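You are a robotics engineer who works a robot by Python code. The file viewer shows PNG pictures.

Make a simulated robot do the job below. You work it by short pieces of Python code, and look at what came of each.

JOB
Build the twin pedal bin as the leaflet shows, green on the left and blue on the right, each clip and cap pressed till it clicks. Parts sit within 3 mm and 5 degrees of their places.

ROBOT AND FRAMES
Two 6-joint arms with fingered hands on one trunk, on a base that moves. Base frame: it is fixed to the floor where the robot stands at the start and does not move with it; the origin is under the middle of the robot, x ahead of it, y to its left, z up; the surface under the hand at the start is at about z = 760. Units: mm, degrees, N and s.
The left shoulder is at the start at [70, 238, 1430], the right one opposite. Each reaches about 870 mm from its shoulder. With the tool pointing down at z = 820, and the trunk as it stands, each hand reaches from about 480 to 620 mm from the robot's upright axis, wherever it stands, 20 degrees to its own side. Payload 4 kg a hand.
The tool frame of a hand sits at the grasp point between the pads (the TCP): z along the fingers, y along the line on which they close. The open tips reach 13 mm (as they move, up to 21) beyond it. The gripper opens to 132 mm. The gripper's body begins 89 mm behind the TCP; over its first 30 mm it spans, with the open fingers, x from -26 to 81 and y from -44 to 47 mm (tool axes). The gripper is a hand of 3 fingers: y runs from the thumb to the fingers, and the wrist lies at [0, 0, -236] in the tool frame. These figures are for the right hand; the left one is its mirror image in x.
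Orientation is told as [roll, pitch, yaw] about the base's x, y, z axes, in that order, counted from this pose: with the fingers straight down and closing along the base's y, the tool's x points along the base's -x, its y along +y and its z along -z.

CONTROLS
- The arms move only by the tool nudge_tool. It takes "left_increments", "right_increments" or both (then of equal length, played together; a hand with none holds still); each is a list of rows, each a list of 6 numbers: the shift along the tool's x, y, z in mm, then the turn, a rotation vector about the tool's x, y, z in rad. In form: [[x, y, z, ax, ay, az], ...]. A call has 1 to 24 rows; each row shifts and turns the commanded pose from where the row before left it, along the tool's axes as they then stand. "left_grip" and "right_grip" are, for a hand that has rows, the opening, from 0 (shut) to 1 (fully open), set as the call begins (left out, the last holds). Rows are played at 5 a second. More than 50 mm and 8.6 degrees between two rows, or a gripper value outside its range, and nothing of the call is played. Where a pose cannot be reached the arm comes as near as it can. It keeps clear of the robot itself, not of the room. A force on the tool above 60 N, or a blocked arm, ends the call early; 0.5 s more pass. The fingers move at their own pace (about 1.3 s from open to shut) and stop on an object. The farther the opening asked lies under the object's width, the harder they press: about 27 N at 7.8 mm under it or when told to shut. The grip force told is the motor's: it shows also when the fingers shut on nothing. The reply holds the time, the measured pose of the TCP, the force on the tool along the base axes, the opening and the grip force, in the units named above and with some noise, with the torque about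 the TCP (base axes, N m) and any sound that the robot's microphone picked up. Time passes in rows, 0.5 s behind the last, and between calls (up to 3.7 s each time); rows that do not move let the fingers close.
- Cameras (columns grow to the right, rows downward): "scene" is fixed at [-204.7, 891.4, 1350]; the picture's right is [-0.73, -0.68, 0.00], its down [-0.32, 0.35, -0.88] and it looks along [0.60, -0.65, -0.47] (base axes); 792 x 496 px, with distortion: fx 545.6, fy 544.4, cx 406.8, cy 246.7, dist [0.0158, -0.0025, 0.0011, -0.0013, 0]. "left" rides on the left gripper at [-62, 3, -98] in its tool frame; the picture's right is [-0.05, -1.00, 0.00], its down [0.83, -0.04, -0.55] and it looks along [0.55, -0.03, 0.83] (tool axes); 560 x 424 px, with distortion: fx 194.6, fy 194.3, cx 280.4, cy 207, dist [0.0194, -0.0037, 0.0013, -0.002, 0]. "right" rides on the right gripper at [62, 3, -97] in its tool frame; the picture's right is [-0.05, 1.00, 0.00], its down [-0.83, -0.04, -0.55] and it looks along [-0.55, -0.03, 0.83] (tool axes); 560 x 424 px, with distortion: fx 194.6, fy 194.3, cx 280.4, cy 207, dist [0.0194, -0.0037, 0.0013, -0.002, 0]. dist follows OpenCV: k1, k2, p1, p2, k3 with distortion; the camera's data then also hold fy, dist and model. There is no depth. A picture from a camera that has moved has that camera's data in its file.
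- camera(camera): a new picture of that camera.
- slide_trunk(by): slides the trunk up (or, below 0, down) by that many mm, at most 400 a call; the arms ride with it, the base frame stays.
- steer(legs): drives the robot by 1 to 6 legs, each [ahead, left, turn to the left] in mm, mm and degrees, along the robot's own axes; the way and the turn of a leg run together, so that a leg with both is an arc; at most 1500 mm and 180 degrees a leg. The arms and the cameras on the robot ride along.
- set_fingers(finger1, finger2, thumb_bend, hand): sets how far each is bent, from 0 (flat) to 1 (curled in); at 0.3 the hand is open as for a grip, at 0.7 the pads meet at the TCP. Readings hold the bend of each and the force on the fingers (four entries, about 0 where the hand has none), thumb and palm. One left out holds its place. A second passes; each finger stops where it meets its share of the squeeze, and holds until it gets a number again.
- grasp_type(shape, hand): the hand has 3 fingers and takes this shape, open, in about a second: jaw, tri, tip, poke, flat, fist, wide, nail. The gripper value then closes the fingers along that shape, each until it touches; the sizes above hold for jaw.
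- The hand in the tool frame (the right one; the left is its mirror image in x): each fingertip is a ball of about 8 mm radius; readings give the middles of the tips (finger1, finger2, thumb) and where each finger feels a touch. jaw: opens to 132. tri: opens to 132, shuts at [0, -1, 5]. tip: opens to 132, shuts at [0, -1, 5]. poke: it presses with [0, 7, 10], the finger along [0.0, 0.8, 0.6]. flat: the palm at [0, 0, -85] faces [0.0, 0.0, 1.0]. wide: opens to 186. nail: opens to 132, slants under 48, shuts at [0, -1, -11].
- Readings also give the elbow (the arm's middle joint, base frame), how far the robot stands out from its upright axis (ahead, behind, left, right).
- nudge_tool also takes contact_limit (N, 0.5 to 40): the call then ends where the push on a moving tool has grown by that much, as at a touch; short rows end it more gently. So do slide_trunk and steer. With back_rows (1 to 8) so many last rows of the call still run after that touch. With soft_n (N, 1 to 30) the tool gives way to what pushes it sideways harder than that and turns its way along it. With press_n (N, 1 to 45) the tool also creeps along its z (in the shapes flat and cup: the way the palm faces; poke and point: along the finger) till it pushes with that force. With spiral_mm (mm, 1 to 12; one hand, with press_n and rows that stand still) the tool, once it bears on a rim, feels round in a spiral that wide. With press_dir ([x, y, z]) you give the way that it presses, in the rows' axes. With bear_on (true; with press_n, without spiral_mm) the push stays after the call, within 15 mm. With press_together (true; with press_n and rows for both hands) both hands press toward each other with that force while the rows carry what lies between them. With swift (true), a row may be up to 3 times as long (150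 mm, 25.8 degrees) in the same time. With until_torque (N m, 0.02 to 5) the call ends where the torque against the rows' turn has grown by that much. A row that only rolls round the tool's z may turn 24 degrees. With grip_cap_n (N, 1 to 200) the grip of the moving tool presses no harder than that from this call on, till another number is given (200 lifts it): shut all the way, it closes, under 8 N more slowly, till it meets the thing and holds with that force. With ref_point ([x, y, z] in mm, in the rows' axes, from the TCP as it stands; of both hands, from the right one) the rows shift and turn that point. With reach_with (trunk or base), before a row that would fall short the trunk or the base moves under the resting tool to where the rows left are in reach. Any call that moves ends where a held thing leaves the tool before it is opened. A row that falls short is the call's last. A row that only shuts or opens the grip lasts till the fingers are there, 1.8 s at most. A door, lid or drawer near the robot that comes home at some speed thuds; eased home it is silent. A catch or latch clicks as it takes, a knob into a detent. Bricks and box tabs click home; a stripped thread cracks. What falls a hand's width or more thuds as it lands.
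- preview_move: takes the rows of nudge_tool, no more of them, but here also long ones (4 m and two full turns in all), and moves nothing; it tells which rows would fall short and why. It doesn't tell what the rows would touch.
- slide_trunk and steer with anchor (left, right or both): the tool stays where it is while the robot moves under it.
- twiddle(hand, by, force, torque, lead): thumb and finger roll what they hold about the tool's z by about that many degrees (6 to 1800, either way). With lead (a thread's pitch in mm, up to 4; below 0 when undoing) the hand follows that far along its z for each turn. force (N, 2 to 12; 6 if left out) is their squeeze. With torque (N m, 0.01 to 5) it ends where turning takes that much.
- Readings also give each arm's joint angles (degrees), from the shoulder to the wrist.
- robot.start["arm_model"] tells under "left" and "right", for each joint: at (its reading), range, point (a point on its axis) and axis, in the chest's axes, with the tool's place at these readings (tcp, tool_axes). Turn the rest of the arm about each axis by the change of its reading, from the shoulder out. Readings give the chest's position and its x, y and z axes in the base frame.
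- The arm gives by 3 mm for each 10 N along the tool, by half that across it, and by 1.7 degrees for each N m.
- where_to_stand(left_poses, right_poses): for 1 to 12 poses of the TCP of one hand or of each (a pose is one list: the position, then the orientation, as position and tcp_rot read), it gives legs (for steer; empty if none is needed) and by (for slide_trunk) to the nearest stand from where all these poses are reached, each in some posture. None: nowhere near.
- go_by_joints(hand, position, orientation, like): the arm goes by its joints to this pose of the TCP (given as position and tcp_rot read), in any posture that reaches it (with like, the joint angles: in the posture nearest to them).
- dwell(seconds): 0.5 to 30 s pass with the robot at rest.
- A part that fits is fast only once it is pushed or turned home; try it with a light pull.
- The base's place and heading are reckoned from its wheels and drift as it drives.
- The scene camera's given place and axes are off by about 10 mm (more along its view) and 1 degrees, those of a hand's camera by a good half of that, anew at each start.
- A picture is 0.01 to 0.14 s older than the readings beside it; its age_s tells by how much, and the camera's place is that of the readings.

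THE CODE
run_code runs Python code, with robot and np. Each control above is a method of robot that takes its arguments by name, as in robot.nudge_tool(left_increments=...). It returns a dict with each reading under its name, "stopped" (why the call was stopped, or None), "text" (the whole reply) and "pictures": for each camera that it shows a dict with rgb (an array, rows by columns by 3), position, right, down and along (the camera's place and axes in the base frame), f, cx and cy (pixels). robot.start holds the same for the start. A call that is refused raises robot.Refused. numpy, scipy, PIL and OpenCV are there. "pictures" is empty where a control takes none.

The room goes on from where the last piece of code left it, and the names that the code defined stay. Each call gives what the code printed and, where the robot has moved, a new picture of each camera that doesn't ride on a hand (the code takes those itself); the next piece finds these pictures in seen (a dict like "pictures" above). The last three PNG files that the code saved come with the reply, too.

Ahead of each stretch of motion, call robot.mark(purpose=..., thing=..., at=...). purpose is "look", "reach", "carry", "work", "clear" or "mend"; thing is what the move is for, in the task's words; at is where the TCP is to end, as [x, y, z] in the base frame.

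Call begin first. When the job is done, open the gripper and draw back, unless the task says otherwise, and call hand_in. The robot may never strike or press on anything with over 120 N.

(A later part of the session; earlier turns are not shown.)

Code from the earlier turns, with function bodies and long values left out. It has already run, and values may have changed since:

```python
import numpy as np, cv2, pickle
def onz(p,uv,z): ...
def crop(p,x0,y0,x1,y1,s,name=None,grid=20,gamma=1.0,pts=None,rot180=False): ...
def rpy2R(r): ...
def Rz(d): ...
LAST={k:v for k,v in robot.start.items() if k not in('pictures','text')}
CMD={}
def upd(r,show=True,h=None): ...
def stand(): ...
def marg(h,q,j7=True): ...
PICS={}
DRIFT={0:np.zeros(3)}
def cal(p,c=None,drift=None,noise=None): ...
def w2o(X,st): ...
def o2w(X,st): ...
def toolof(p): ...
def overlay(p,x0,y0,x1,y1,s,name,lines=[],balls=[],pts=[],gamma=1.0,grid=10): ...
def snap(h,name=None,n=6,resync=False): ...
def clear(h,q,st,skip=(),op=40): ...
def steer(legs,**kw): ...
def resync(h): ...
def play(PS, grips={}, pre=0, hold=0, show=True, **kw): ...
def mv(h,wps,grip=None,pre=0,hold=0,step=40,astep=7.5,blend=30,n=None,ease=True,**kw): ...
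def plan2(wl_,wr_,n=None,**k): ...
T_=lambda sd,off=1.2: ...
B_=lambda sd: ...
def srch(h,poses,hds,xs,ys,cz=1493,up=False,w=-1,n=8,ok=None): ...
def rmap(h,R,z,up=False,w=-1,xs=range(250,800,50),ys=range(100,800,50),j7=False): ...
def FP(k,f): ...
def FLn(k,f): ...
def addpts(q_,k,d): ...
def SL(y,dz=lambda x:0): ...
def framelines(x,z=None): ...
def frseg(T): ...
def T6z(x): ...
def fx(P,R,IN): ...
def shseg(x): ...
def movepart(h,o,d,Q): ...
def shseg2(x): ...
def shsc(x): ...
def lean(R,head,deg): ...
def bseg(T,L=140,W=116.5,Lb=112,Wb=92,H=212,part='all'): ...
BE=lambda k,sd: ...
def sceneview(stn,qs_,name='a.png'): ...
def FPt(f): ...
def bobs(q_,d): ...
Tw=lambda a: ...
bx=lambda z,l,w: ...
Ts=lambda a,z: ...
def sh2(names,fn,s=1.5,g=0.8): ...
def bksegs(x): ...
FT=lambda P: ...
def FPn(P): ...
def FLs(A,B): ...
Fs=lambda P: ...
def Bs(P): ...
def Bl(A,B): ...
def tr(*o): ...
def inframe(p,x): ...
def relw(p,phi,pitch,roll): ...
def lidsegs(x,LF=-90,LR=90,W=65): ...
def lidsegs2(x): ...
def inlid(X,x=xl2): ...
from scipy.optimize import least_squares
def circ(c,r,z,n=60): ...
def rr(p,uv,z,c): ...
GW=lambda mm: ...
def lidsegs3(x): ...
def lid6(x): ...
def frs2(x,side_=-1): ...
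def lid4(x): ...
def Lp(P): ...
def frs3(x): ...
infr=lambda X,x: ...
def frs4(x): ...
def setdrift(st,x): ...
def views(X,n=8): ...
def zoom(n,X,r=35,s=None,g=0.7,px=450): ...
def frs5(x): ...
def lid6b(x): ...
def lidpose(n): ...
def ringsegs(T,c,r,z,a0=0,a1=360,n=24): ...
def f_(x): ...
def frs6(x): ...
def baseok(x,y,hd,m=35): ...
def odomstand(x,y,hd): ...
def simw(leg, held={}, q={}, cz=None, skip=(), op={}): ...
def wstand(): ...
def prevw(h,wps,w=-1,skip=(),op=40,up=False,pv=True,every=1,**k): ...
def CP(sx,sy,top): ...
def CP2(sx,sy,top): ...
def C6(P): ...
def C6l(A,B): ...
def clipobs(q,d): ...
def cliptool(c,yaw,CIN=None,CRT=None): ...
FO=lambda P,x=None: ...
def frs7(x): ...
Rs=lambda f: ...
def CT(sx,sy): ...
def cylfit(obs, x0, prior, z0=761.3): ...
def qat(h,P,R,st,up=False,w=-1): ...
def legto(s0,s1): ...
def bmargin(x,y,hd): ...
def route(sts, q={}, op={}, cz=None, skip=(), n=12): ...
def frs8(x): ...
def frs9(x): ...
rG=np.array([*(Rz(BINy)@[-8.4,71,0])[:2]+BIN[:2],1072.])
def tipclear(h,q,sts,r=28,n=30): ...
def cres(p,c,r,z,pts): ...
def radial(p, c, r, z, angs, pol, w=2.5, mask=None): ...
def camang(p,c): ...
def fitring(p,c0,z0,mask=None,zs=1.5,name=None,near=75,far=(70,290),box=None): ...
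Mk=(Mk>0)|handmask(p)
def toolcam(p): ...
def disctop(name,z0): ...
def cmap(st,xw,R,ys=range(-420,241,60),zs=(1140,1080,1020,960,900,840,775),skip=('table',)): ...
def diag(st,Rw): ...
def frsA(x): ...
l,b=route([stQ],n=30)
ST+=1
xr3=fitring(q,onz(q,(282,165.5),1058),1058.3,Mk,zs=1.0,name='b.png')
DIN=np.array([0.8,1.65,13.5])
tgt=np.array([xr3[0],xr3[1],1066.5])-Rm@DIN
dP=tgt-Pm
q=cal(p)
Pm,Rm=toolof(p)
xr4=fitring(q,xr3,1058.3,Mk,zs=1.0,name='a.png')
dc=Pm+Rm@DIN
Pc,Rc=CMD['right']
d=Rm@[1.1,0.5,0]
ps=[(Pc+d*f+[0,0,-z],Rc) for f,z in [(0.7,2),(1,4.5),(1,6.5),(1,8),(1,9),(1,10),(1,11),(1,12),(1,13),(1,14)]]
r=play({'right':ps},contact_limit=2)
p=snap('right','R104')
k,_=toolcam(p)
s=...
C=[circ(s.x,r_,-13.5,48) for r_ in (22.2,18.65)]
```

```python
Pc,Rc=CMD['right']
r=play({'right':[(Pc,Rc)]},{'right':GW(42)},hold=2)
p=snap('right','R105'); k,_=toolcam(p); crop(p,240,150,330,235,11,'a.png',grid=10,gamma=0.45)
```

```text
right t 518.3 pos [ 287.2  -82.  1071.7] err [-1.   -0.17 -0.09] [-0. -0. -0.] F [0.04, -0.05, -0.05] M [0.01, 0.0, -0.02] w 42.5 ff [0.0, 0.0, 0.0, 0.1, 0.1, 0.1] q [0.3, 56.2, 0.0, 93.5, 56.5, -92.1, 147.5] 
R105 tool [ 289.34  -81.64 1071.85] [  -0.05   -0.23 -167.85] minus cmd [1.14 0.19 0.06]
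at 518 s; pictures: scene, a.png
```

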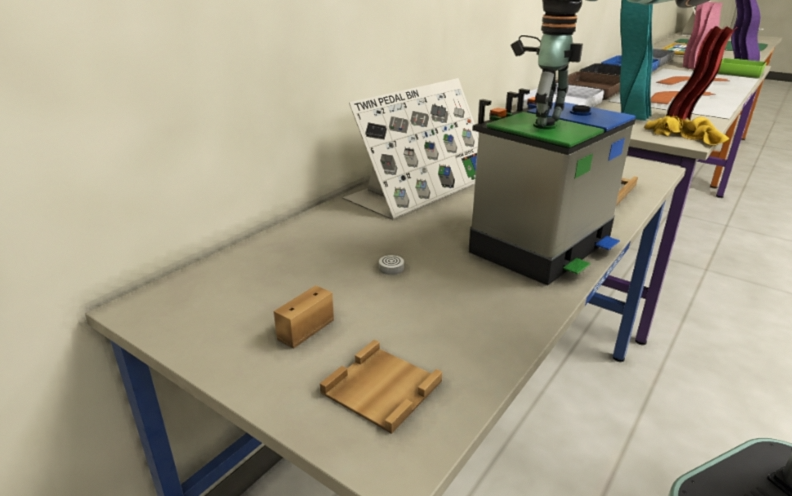

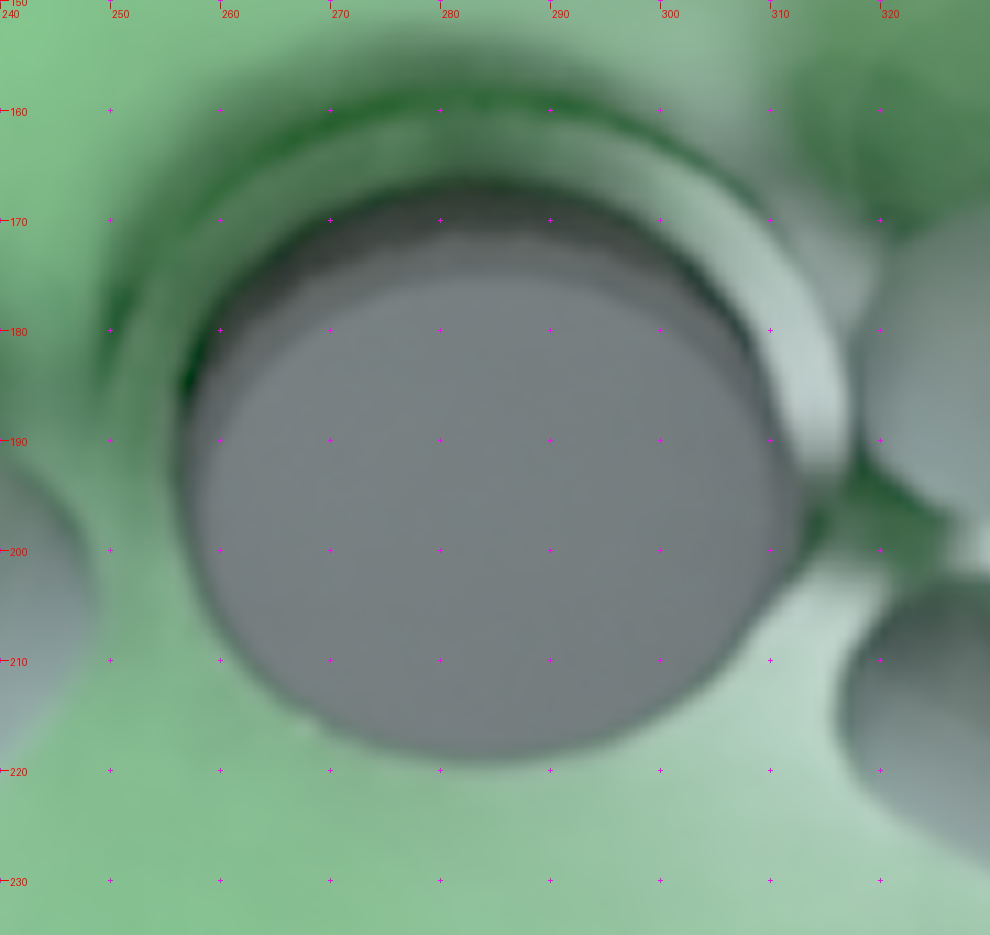

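```python
DRIFT[ST][:2]+=rG[:2]-o2w([289.3,-82.2,0],ST)[:2]; print(DRIFT[ST],wstand())
cA=np.array([487.5,182,778.]); cB=np.array([535.5,-364,778.])
out=[]
for hd in range(-15,21,5):
  for x in range(0,141,20):
    for y in range(-200,21,20):
      bm=bmargin(x,y,hd)[0]
      if bm<60: continue
      st=(x,y,hd,1492); m=99; cl={}
      for h,P,yw in (('left',cA,122),('right',cB,-235)):
        qs=[qat(h,P+[0,0,z],rpy2R([0,0,hd+yw]),st) for z in (-2,90)]
        m=min(m,min(marg(h,q_) for q_ in qs))
        if m<6: break
        cl[h]=min(clear(h,q_,st,('table',),op=70) for q_ in qs)
      if m>=6: out.append((round(m),bm,hd,x,y,cl))
out.sort(key=lambda t:-(min(t[0],15)+min(t[1],80)/8+min(t[5]['left'][0],t[5]['right'][0],50)/2))
for o in out[:10]: print(o)
```

```text
[22.21 27.71  3.1 ] (np.float64(-318.41698001855224), np.float64(-275.4799439708988), np.float64(69.8), 1491.7)
(15, 147, 0, 80, -140, {'left': (99, 'bin', 'fore'), 'right': (50, 'leaf1', 'knuckle')})
(15, 127, 0, 100, -140, {'left': (99, 'bin', 'fore'), 'right': (49, 'bin', 'fore')})
(17, 176, 5, 60, -160, {'left': (93, 'bin', 'fore'), 'right': (49, 'leaf1', 'cam')})
(19, 173, 5, 60, -140, {'left': (96, 'bin', 'fore'), 'right': (49, 'leaf1', 'cam')})
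(19, 171, 5, 60, -120, {'left': (100, 'bin', 'fore'), 'right': (49, 'leaf1', 'cam')})
(19, 156, 5, 80, -160, {'left': (91, 'bin', 'fore'), 'right': (49, 'leaf1', 'cam')})
(20, 153, 5, 80, -140, {'left': (95, 'bin', 'fore'), 'right': (49, 'leaf1', 'cam')})
(19, 136, 5, 100, -160, {'left': (90, 'bin', 'fore'), 'right': (49, 'leaf1', 'cam')})
(21, 133, 5, 100, -140, {'left': (94, 'bin', 'fore'), 'right': (49, 'leaf1', 'cam')})
(19, 116, 5, 120, -160, {'left': (90, 'bin', 'fore'), 'right': (49, 'leaf1', 'cam')})
at 518 s; pictures: none, as the robot has not moved
```

```python
Pc,Rc=CMD['right']
robot.mark(purpose='clear',thing='second filter disc',at=[float(v) for v in Pc+[0,0,62]])
r=mv('right',[(Pc+[0,0,62],Rc)],grip=GW(70),step=20)
p=snap('right','R106'); crop(p,200,90,480,260,4,'a.png',grid=20)
stH=(85,-140,5); l,b=route([stH],n=30); print(np.round(l),b,tipclear('right',LAST['right_joint angles'],[stH],r=45))
```

```text
right t 519.7 pos [ 286.3  -81.1 1134. ] err [-1.9   0.73  0.21] [-0. -0. -0.] F [-0.9, 0.3, 0.5] M [-0.02, 0.02, 0.0] w 68.5 ff [0.1, 0.0, 0.0, 0.1, 0.0, 0.0] q [1.0, 65.1, 0.0, 98.9, 65.7, -94.6, 152.7] 
R106 tool [ 287.45  -80.11 1133.92] [  -0.22   -0.19 -167.8 ] minus cmd [-0.75  1.72  0.13]
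[[ 425. -145.  -65.]] {'base': (148, 'col'), 'left': (273, 'wall', 'knuckle'), 'right': (51, 'post1', 'dist')} ((30, 'post1'), [[306.0, -58.0, 1137.0], [405.0, -144.0, 1137.0], [483.0, -251.0, 1137.0], [533.0, -373.0, 1137.0], [553.0, -503.0, 1137.0]])
at 520 s; pictures: scene, a.png
```

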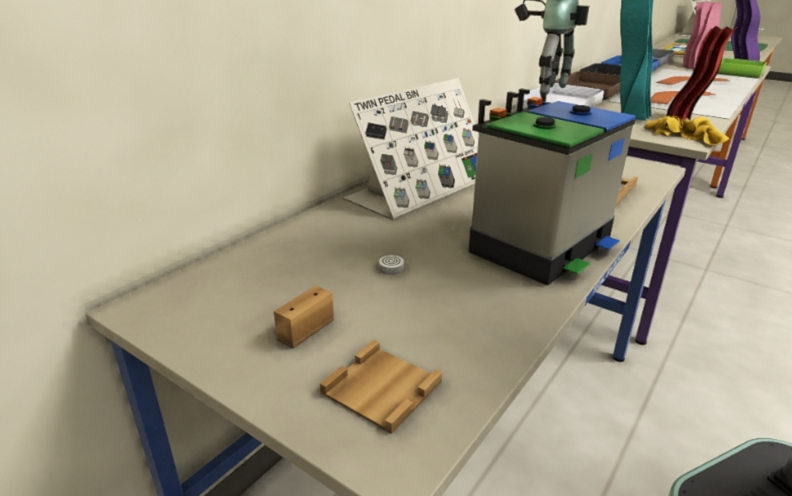

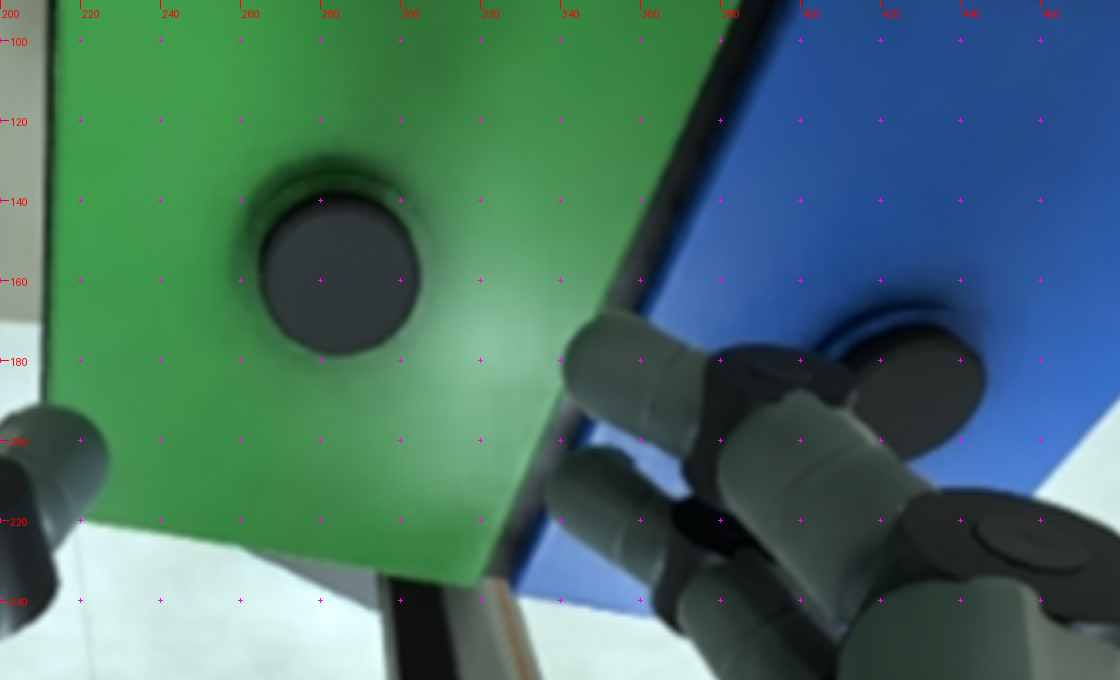

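```python
robot.mark(purpose='reach',thing='vent caps',at=[float(v) for v in w2o([553,-616,1134],ST)])
r=steer(l); ST+=1; DRIFT[ST]=DRIFT[ST-1].copy(); print(r['stopped'],stand(),wstand())
r=upd(robot.dwell(seconds=0.8),False)
p=snap('right','R107'); crop(p,0,0,560,424,2,'a.png')
p=snap('left','L86'); crop(p,0,0,560,424,2,'b.png')
```

```text
time: 523.5 | left_position: [497.7, 351.4, 1128.0] | left_tcp_rot: [0.5, -2.4, 122.0] | left_force: [0.1, 0.4, 1.0] | left_moment: [0.01, -0.02, -0.03] | left_gripper_width: 71.4 | left_grasp_force: 0.0 | left_finger forces: [0.1, 0.0, 0.1, 0.1, 0.1, 0.0] | left_fingertips: [[-11.8, 43.6, 5.5], [11.3, 43.9, 6.2], [0.0, -45.3, 2.8]] | left_joint angles: [10.2, 53.2, 0.0, 95.6, 52.5, -105.2, -144.0] | right_position: [482.3, -660.1, 1132.0] | right_tcp_rot: [-0.2, -0.1, 125.5] | right_force: [-0.3, 0.4, 0.0] | right_moment: [0.01, 0.0, -0.02] | right_gripper_width: 68.5 | right_grasp_force: 0.2 | right_finger forces: [0.0, 0.0, 0.1, 0.0, 0.0, 0.0] | right_fingertips: [[12.0, 42.2, 5.1], [-11.8, 43.5, 5.1], [0.2, -44.0, 3.7]] | right_joint angles: [1.0, 65.1, 0.0, 98.8, 65.7, -94.5, 152.7] | robot x, y, heading: [56.6, -149.0, 0.1] | chest position: [62.6, -151.6, 1492.8] | stops so far: 1 | cut short: leg 1
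   left meas-cmd [-0.29  3.6  -1.32] [-0.33  0.76  0.42]
   right meas-cmd [ 2.4   0.35 -1.79] [ 0.   -0.22 -0.02]
None (56.6, -149.0, 0.1, 1492.8) (np.float64(80.49693877205664), np.float64(-135.50231934782033), np.float64(3.2), 1492.8)
R107 tool [ 482.71 -658.64 1133.97] [ -0.16  -0.24 125.65] minus cmd [2.81 1.81 0.18]
L86 tool [ 497.27  351.49 1127.7 ] [  0.42  -2.27 122.14] minus cmd [-0.72  3.7  -1.62]
at 524 s; pictures: scene, a.png, b.png
```

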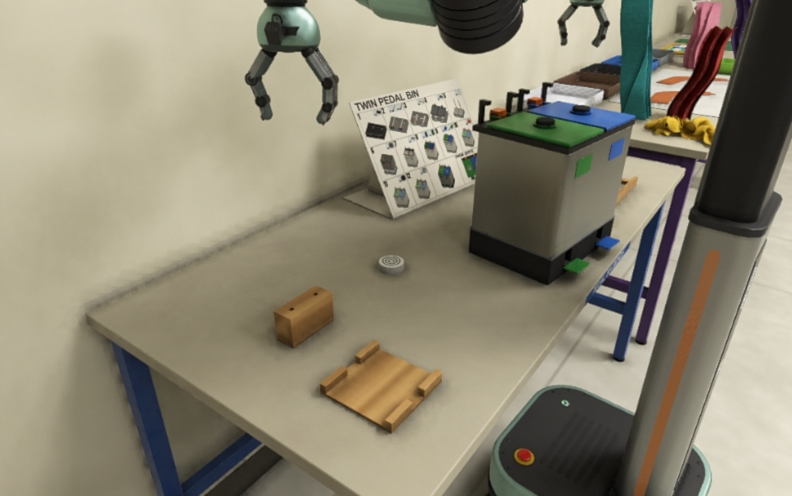

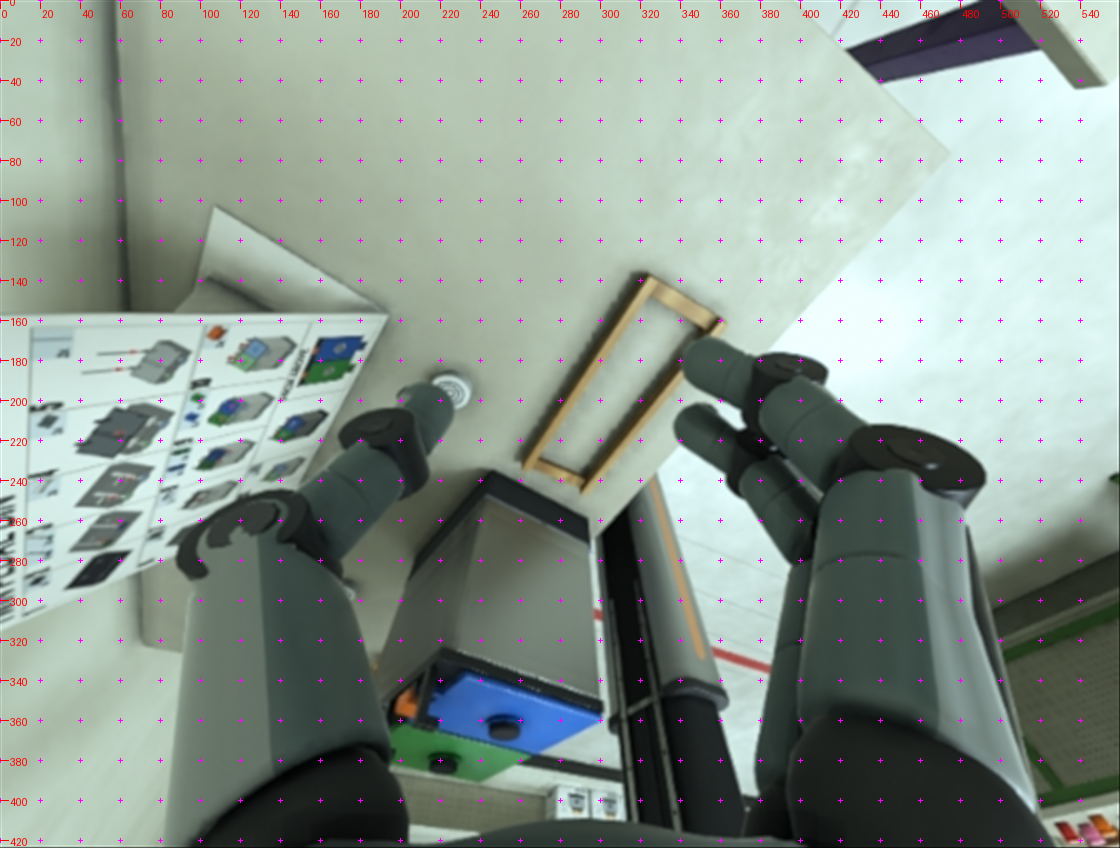

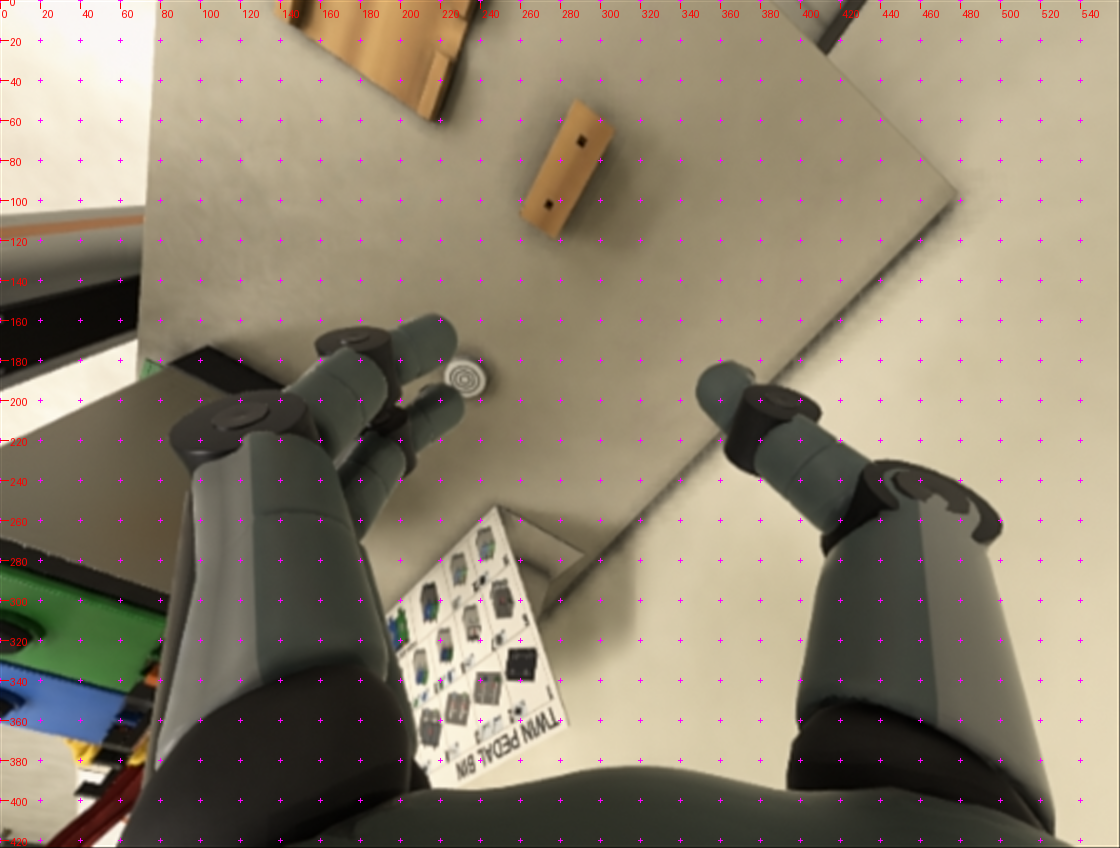

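```python
oA=onz(cal(PICS['L86']),(232.3,189.3),777.5); oB=onz(cal(PICS['R107']),(225,195.5),777.5)
print(oA,o2w(oA,ST),oB,o2w(oB,ST))
A=np.array([oA[:2],oB[:2]]);B=np.array([cA[:2],cB[:2]])
th=np.degrees(np.arctan2(*(B[0]-B[1])[::-1])-np.arctan2(*(A[0]-A[1])[::-1])); C0=np.array([320,-125.]); d=B.mean(0)-(Rz(th)[:2,:2]@(A.mean(0)-C0)+C0); DRIFT[ST]=np.array([d[0],d[1],th]); print(DRIFT[ST],wstand())
resync('left'); resync('right')
RL=rpy2R([0,0,122]); RR=rpy2R([0,0,125.6])
WLc=[(np.array([oA[0]+2,oA[1]+75,935]),RL),(np.array([oA[0],oA[1]+3,835]),RL),(np.array([oA[0],oA[1],812]),RL)]
WRc=[(np.array([oB[0]-8,oB[1]-95,940]),RR),(np.array([oB[0],oB[1]-3,835]),RR),(np.array([oB[0],oB[1],812]),RR)]
prevw('left',WLc,op=72,skip=('table',),every=2); prevw('right',WRc,op=70,skip=('table',),every=2)
```

```text
[487.6  139.08 777.5 ] [495.28 175.47 777.5 ] [ 501.   -406.62  777.5 ] [ 538.18 -368.71  777.5 ]
[16.99 31.76  3.62] (np.float64(75.6393843403236), np.float64(-133.9110965968361), np.float64(3.716718501220817), 1492.5)
[ 497.  341. 1112.] [  10.   50.    0.   95.   49. -105. -144.] 10 (269, 'wall', 'knuckle')
[ 494.  296. 1050.] [   6.   39.    0.   95.   39. -102. -145.] 13 (240, 'block', 'dist')
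[492. 252. 988.] [   4.   29.    0.   92.   28.  -97. -147.] 18 (189, 'block', 'dist')
[489. 207. 926.] [   3.   19.    0.   86.   18.  -90. -149.] 23 (158, 'block', 'dist')
[488. 163. 863.] [   5.   10.    0.   75.   10.  -81. -151.] 21 (121, 'bin', 'elbow')
[488. 139. 812.] [   8.    6.    0.   62.    6.  -71. -151.] 21 (102, 'bin', 'fore')
11 every row is in reach
left fingertips at the last pose, as now bent (base frame): [[443.0, 125.0, 80
[ 483. -647. 1119.] [  4.  58.   0.  98.  59. -98. 151.] 17 (242, 'leaf2', 'dist')
[ 487. -600. 1061.] [  3.  44.   0.  98.  45. -99. 150.] 16 (187, 'leaf1', 'dist')
[ 490. -553. 1003.] [  3.  31.   0.  95.  32. -98. 147.] 17 (120, 'leaf1', 'dist')
[ 493. -506.  945.] [  4.  20.   0.  89.  20. -93. 144.] 22 (69, 'leaf1', 'dist')
[ 497. -457.  889.] [  5.  10.   0.  80.  10. -85. 143.] 29 (53, 'leaf1', 'knuckle')
[ 501. -411.  830.] [  9.   3.   0.  65.   3. -74. 143.] 24 (50, 'leaf1', 'cam')
[ 501. -407.  812.] [ 10.   2.   0.  59.   2. -70. 143.] 23 (50, 'leaf1', 'cam')
12 every row is in reach
right fingertips at the last pose, as now bent (base frame): [[473.0, -441.0,
at 524 s; pictures: scene
```

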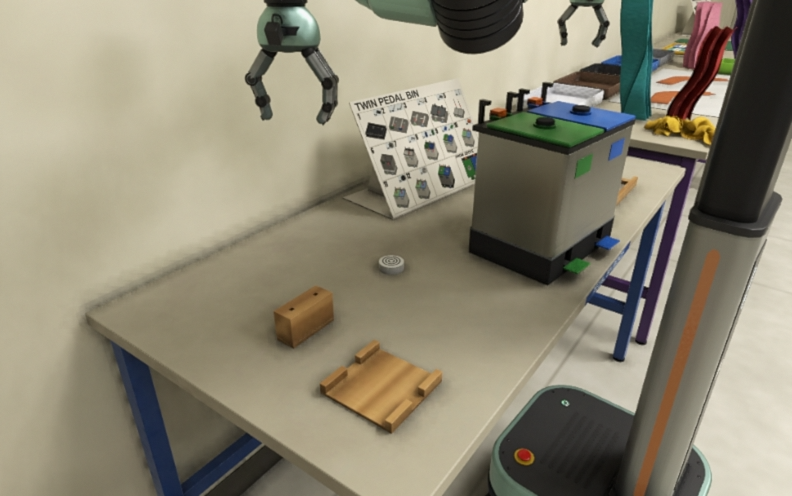

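```python
robot.mark(purpose='reach',thing='vent caps',at=[float(oA[0]),float(oA[1]),779])
r=play(plan2(WLc,WRc,step=36))
p=snap('left','L87'); crop(p,220,110,360,250,7,'a.png',grid=10,gamma=0.8)
p=snap('right','R108'); crop(p,210,110,350,250,7,'b.png',grid=10,gamma=0.8)
```

```text
left t 528.0 pos [488.2 141.1 812. ] err [0.6  2.02 0.  ] [-0.1  0.  -0. ] F [0.7, 0.9, -1.2] M [0.01, -0.02, 0.0] w 71.5 ff [0.0, 0.0, 0.0, 0.1, 0.0, 0.1] q [7.1, 6.2, 0.0, 63.9, 6.7, -71.2, -151.2] 
right t 528.0 pos [ 501.4 -407.4  812.3] err [ 0.4  -0.78  0.3 ] [ 0.2 -0.1 -0.1] F [-0.4, 0.4, -0.5] M [-0.03, -0.03, 0.01] w 68.5 ff [0.1, 0.0, 0.0, 0.1, 0.0, 0.0] q [9.1, 2.6, 0.0, 62.1, 2.9, -71.1, 143.3] 
L87 tool [486.89 141.59 811.98] [  0.17   0.26 122.06] minus cmd [-0.71  2.5  -0.02]
R108 tool [ 501.06 -407.79  813.08] [ -0.18  -0.25 125.62] minus cmd [ 0.06 -1.17  1.08]
at 528 s; pictures: scene, a.png, b.png
```

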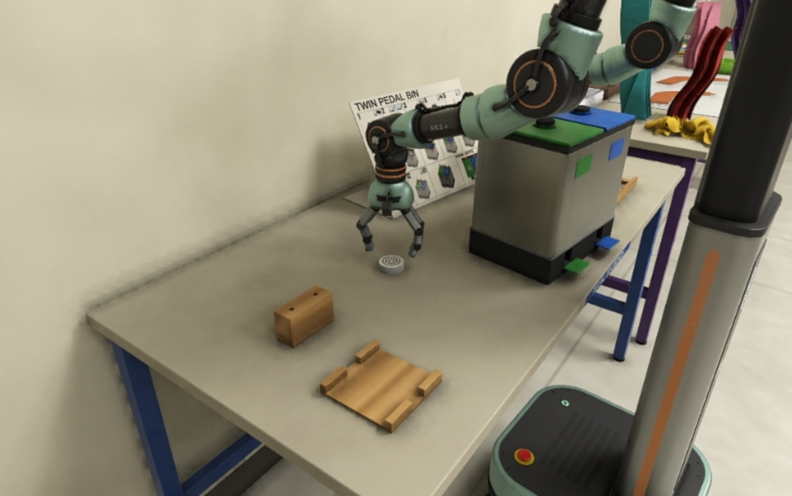

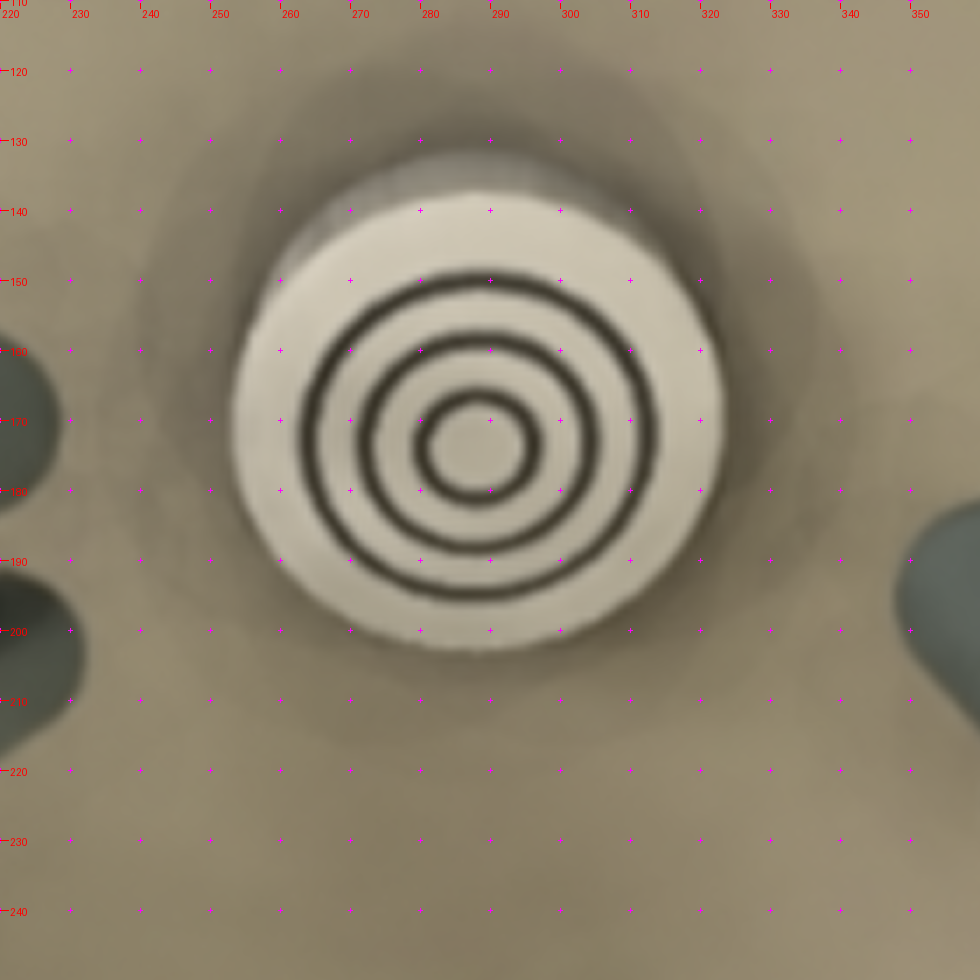

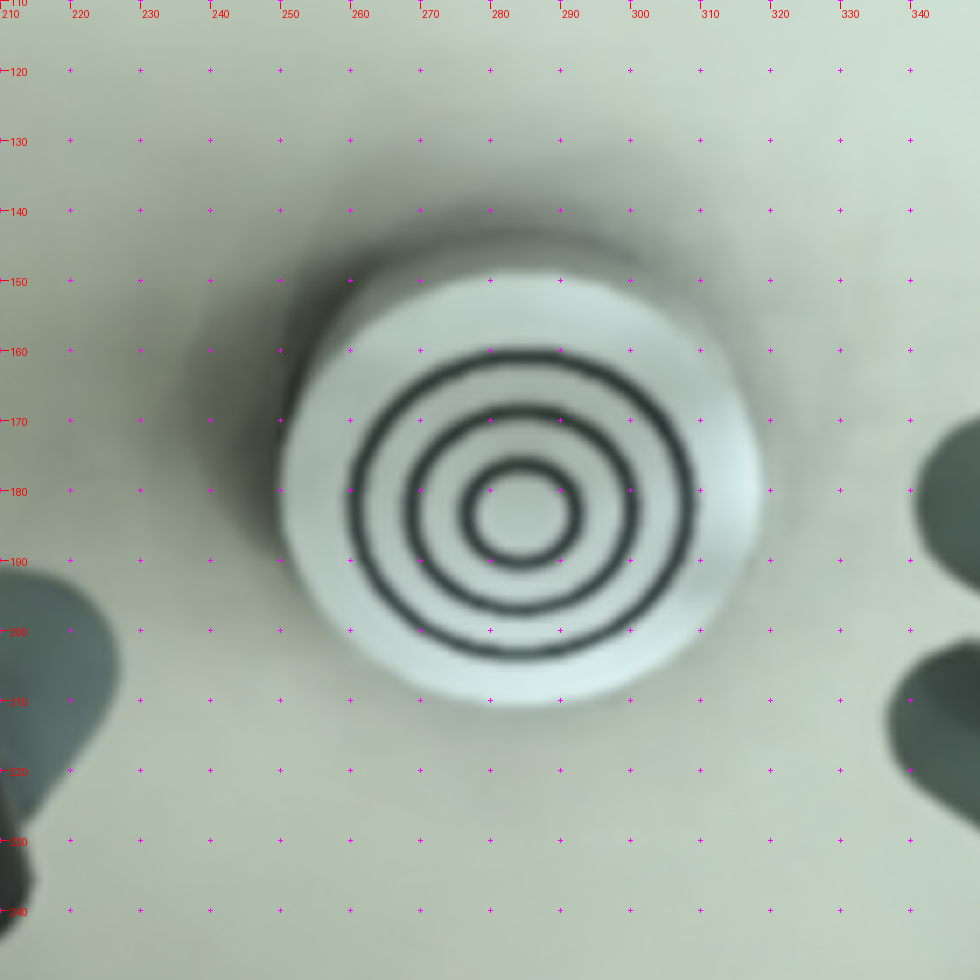

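```python
qL_=cal(PICS['L87']); qR_=cal(PICS['R108'])
def capfit(q,uv,bot):
    c=onz(q,uv,777); a0=camang(q,c)
    x=np.array([c[0],c[1],25.5,15.5])
    for w in (3,1.5):
        A=radial(q,x,x[2],761.3+x[3],a0+np.arange(0,360,10),-1,w)
        s=least_squares(lambda y:np.r_[np.array(cres(q,y[:2],y[2],761.3+y[3],A)+cres(q,y[:2],y[2],761.3,bot))/.3,(y[3]-15.5)/3],x,loss='soft_l1',diff_step=1e-5); x=s.x
    print(x,len(A),(s.fun*.3).round(1).tolist(),'centre of print',onz(q,uv,761.3+x[3])); return x
xA=capfit(qL_,(288.2,173.8),[(288,131.0),(275,133.4),(301,133.6)])
xB=capfit(qR_,(284.4,183.4),[(284.5,143.5),(272,145.6),(297,145.7)])
for h,n,x in (('left','L87',xA),('right','R108',xB)):
    Pm,Rm=toolof(PICS[n]); print(h,(np.array([x[0],x[1],761.3])-Pm)@Rm)
```

```text
[487.7  140.99  25.38  18.58] 36 [0.0, -0.1, 0.0, 0.0, -0.1, 0.8, 0.1, 0.0, -0.2, -0.1, 0.0, -0.1, 0.1, 0.1, 0.0, 0.1, -0.2, -0.1, -0.0, -0.1, 0.1, 0.1, 0.1, 0.0, -0.0, -0.0, -0.1, -0.0, -0.1, -0.0, 0.1, 0.3, 0.0, -0.1, -0.2, 0.0, -0.1, 0.1, 0.0, 0.3] centre of print [487.92 140.79 779.88]
[ 497.4  -405.74   26.34   13.98] 35 [0.0, -0.1, -0.2, -0.2, -0.1, 0.0, 0.4, 0.2, 0.1, 0.2, -0.0, -0.1, -0.1, -0.2, -0.1, 0.1, -0.0, 0.1, -0.1, -0.1, 0.1, -0.0, -0.0, 0.1, -0.1, 0.0, 0.1, 0.0, 0.0, -0.1, 0.3, -0.4, -0.1, 0.0, 0.0, -0.2, 0.1, 0.0, -0.2] centre of print [ 497.16 -405.32  775.28]
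left [ 0.7  -0.52 50.68]
right [-3.57  1.96 51.79]
at 528 s; pictures: none, as the robot has not moved
```

```python
W2={}
for h,n,uv,q_ in (('left','L87',(288.2,173.8),qL_),('right','R108',(284.4,183.4),qR_)):
    Pm,Rm=toolof(PICS[n]); c=onz(q_,uv,761.3+16.2); Pc,Rc=CMD[h]
    dP=np.array([c[0],c[1],778.3])-Rm@[0,1.0,0]-Pm; print(h,c,dP); W2[h]=[(Pc+dP*[1,1,0.5],Rc),(Pc+dP,Rc)]
r=play(plan2(W2['left'],W2['right'],step=9,blend=5))
p=snap('left','L88'); crop(p,220,120,360,260,7,'a.png',grid=10,gamma=0.8)
p=snap('right','R109'); crop(p,210,130,350,270,7,'b.png',grid=10,gamma=0.8)
```

```text
left [488.62 139.97 777.5 ] [  2.58  -1.08 -33.68]
right [ 497.8  -406.25  777.5 ] [ -2.45   2.12 -34.78]
left t 529.6 pos [488.6 137.6 778.1] err [-1.58 -0.4  -0.22] [-0.1  0.  -0. ] F [-0.2, -0.7, -0.8] M [0.01, -0.01, 0.0] w 71.5 ff [0.0, 0.0, 0.0, 0.0, 0.0, 0.1] q [11.5, 5.4, 0.0, 51.4, 6.1, -63.0, -152.1] 
right t 529.6 pos [ 498.9 -404.1  777.1] err [ 0.35  0.4  -0.12] [ 0.2 -0.2 -0.1] F [0.0, 1.3, -0.1] M [-0.02, -0.03, -0.04] w 68.5 ff [0.0, 0.0, 0.0, 0.0, 0.0, 0.1] q [13.0, 2.0, 0.0, 49.4, 2.4, -62.3, 143.0] 
L88 tool [488.83 139.48 778.31] [  0.13   0.2  122.  ] minus cmd [-1.34  1.48 -0.01]
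R109 tool [ 497.75 -403.52  777.27] [ -0.13  -0.24 125.56] minus cmd [-0.8   0.98  0.05]
at 530 s; pictures: scene, a.png, b.png
```

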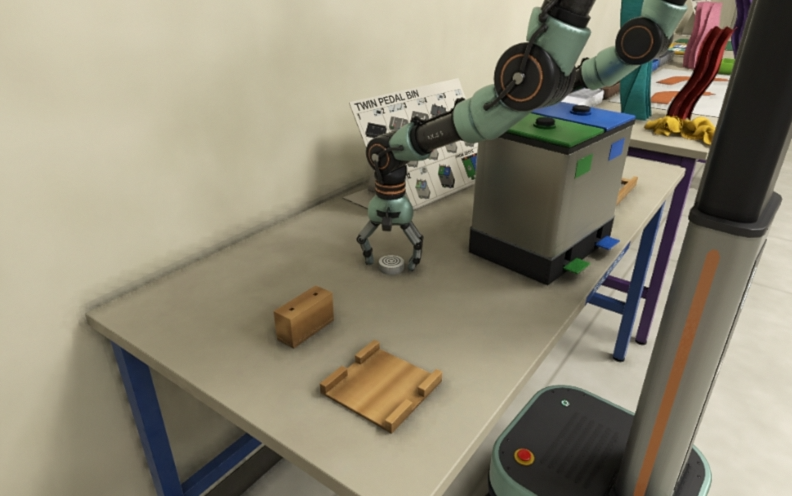

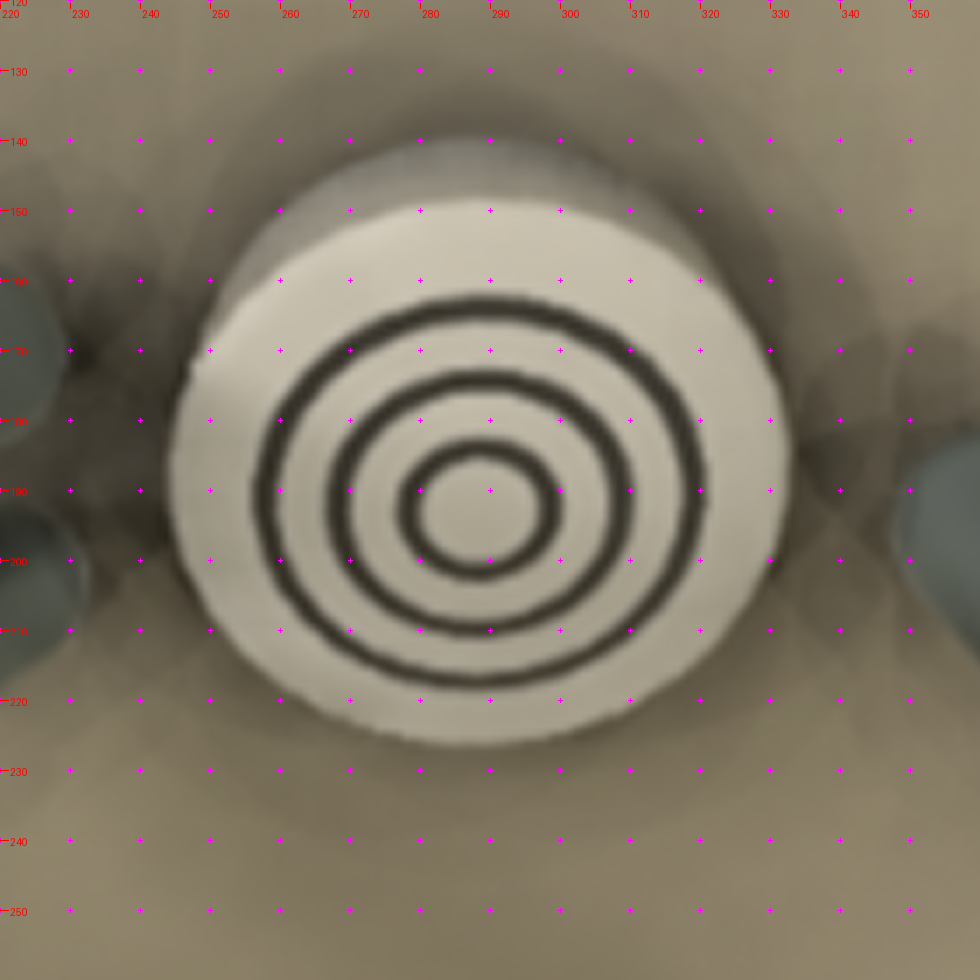

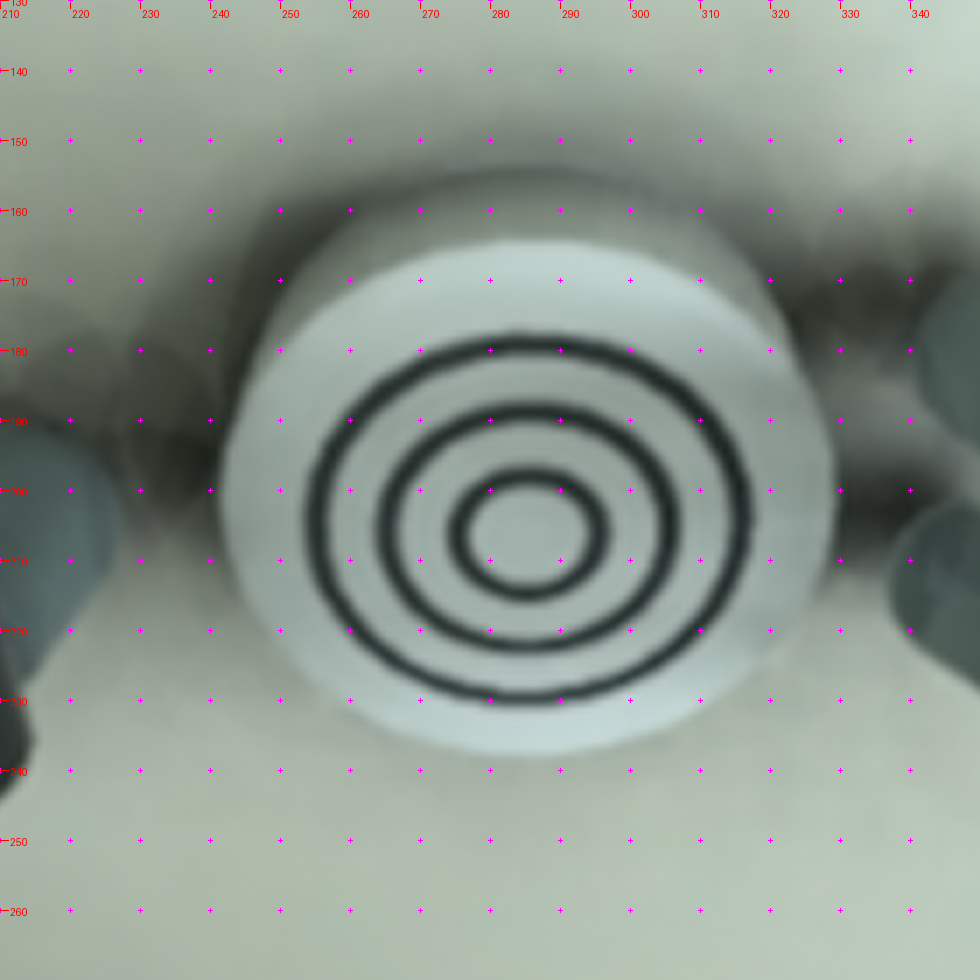

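```python
def printpts(k,c,r,z,w=2.0):
    # centre line of the outer printed ring: mean of its inner and outer edges
    out=[]
    for a in range(0,360,15):
        A=radial(k,c,r-0.8,z,[a],-1,w); B=radial(k,c,r+0.8,z,[a],+1,w)
        if len(A) and len(B): out.append((A[0]+B[0])/2)
    return np.array(out)
def capin(name,uv,z0,rp=17.7,tilt=False):
    k,_=toolcam(PICS[name]); c=onz(k,uv,z0); x=np.array([c[0],c[1],z0])
    for w in (2.5,1.5):
        A=printpts(k,x,rp,x[2],w)
        s=least_squares(lambda y:np.array(cres(k,y[:2]-100,rp,y[2]-100,A))/.2,x+100,loss='soft_l1',diff_step=1e-5); x=s.x-100
    E=radial(k,x,25.9,x[2],np.arange(0,360,15),-1,2.0); re=least_squares(lambda y:np.array(cres(k,x[:2],y[0],x[2],E))/.2,[25.9],loss='soft_l1',diff_step=1e-4).x[0]
    print(name,'top centre in tool',np.array([-x[0],x[1],-x[2]]).round(2),len(A),'rms',np.sqrt(np.mean((s.fun*.2)**2)).round(2),'outer r',re.round(2)); return np.array([-x[0],x[1],-x[2]])
for rp in (17.7,18.0):
    print(rp)
    a=capin('L87',(288.2,173.8),-34.5,rp); b=capin('L88',(288.4,192.8),-0.8,rp); print('  moved',a[2]-b[2])
    a=capin('R108',(284.4,183.4),-35.5,rp); b=capin('R109',(285.4,206.3),0.2,rp); print('  moved',a[2]-b[2])
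```

```text
17.7
L87 top centre in tool [ 1.56 -0.6  32.73] 24 rms 0.05 outer r 25.56
L88 top centre in tool [-1.34  0.7  -0.7 ] 24 rms 0.07 outer r 25.51
  moved 33.43158551339687
R108 top centre in tool [-1.78  1.91 32.86] 24 rms 0.05 outer r 25.52
R109 top centre in tool [ 1.36  1.99 -3.25] 24 rms 0.07 outer r 25.59
  moved 36.10601805336435
18.0
L87 top centre in tool [ 2.54 -0.76 34.97] 24 rms 0.04 outer r 25.99
L88 top centre in tool [-0.4   0.58  0.95] 24 rms 0.08 outer r 25.95
  moved 34.01091331242165
R108 top centre in tool [-2.89  1.89 35.08] 24 rms 0.05 outer r 25.95
R109 top centre in tool [ 0.3   1.98 -1.63] 24 rms 0.07 outer r 26.02
  moved 36.70369939863515
at 530 s; pictures: none, as the robot has not moved
```

```python
r=play({'left':[CMD['left']],'right':[(CMD['right'][0]+[0,0,1.2],CMD['right'][1])]},{'left':34,'right':GW(34)},hold=4,grip_cap_n=16)
p=snap('left','L89'); crop(p,220,120,360,260,7,'a.png',grid=10,gamma=0.8)
p=snap('right','R110'); crop(p,210,130,350,270,7,'b.png',grid=10,gamma=0.8)
print(LAST['left_fingertips'],LAST['right_fingertips'])
KL=capin('L89',(288.4,192.8),-0.8,18.0); KR=capin('R110',(285.4,206.3),0.8,18.0)
```

```text
left t 530.7 pos [488.6 137.6 778. ] err [-1.58 -0.4  -0.32] [-0.1  0.  -0. ] F [0.04, 0.09, -0.09] M [0.01, 0.03, 0.02] w 46.1 ff [7.1, 6.8, 0.1, 0.1, 13.6, 0.0] q [11.5, 5.4, 0.0, 51.4, 6.1, -63.0, -152.1] [[-10.3, 24.6, 4.6], [8.4, 26.8, 4.6], [1.4, -23.7, 3.1]]
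right t 530.7 pos [ 498.1 -404.8  778.3] err [-0.45 -0.3  -0.12] [ 0.2 -0.1 -0.1] F [0.06, -0.12, -0.14] M [0.0, 0.0, 0.01] w 45.6 ff [7.5, 6.3, 0.0, 0.1, 13.7, 0.0] q [12.6, 2.0, 0.0, 50.2, 2.4, -62.8, 143.1] [[8.8, 26.5, 3.8], [-8.6, 26.0, 5.1], [-0.3, -24.2, 3.0]]
L89 tool [488.82 139.48 778.2 ] [  0.14   0.19 122.01] minus cmd [-1.36  1.48 -0.12]
R110 tool [ 498.02 -403.66  778.98] [ -0.23  -0.24 125.63] minus cmd [-0.53  0.84  0.56]
[[-12.2, 30.3, 5.1], [12.1, 30.2, 5.9], [0.0, -31.7, 2.4]] [[12.6, 29.8, 4.7], [-12.7, 29.5, 5.3], [-0.4, -30.4, 3.3]]
L89 top centre in tool [0.03 0.67 0.16] 24 rms 0.1 outer r 25.86
R110 top centre in tool [ 0.58  1.93 -1.23] 24 rms 0.21 outer r 25.89
at 531 s; pictures: scene, a.png, b.png
```

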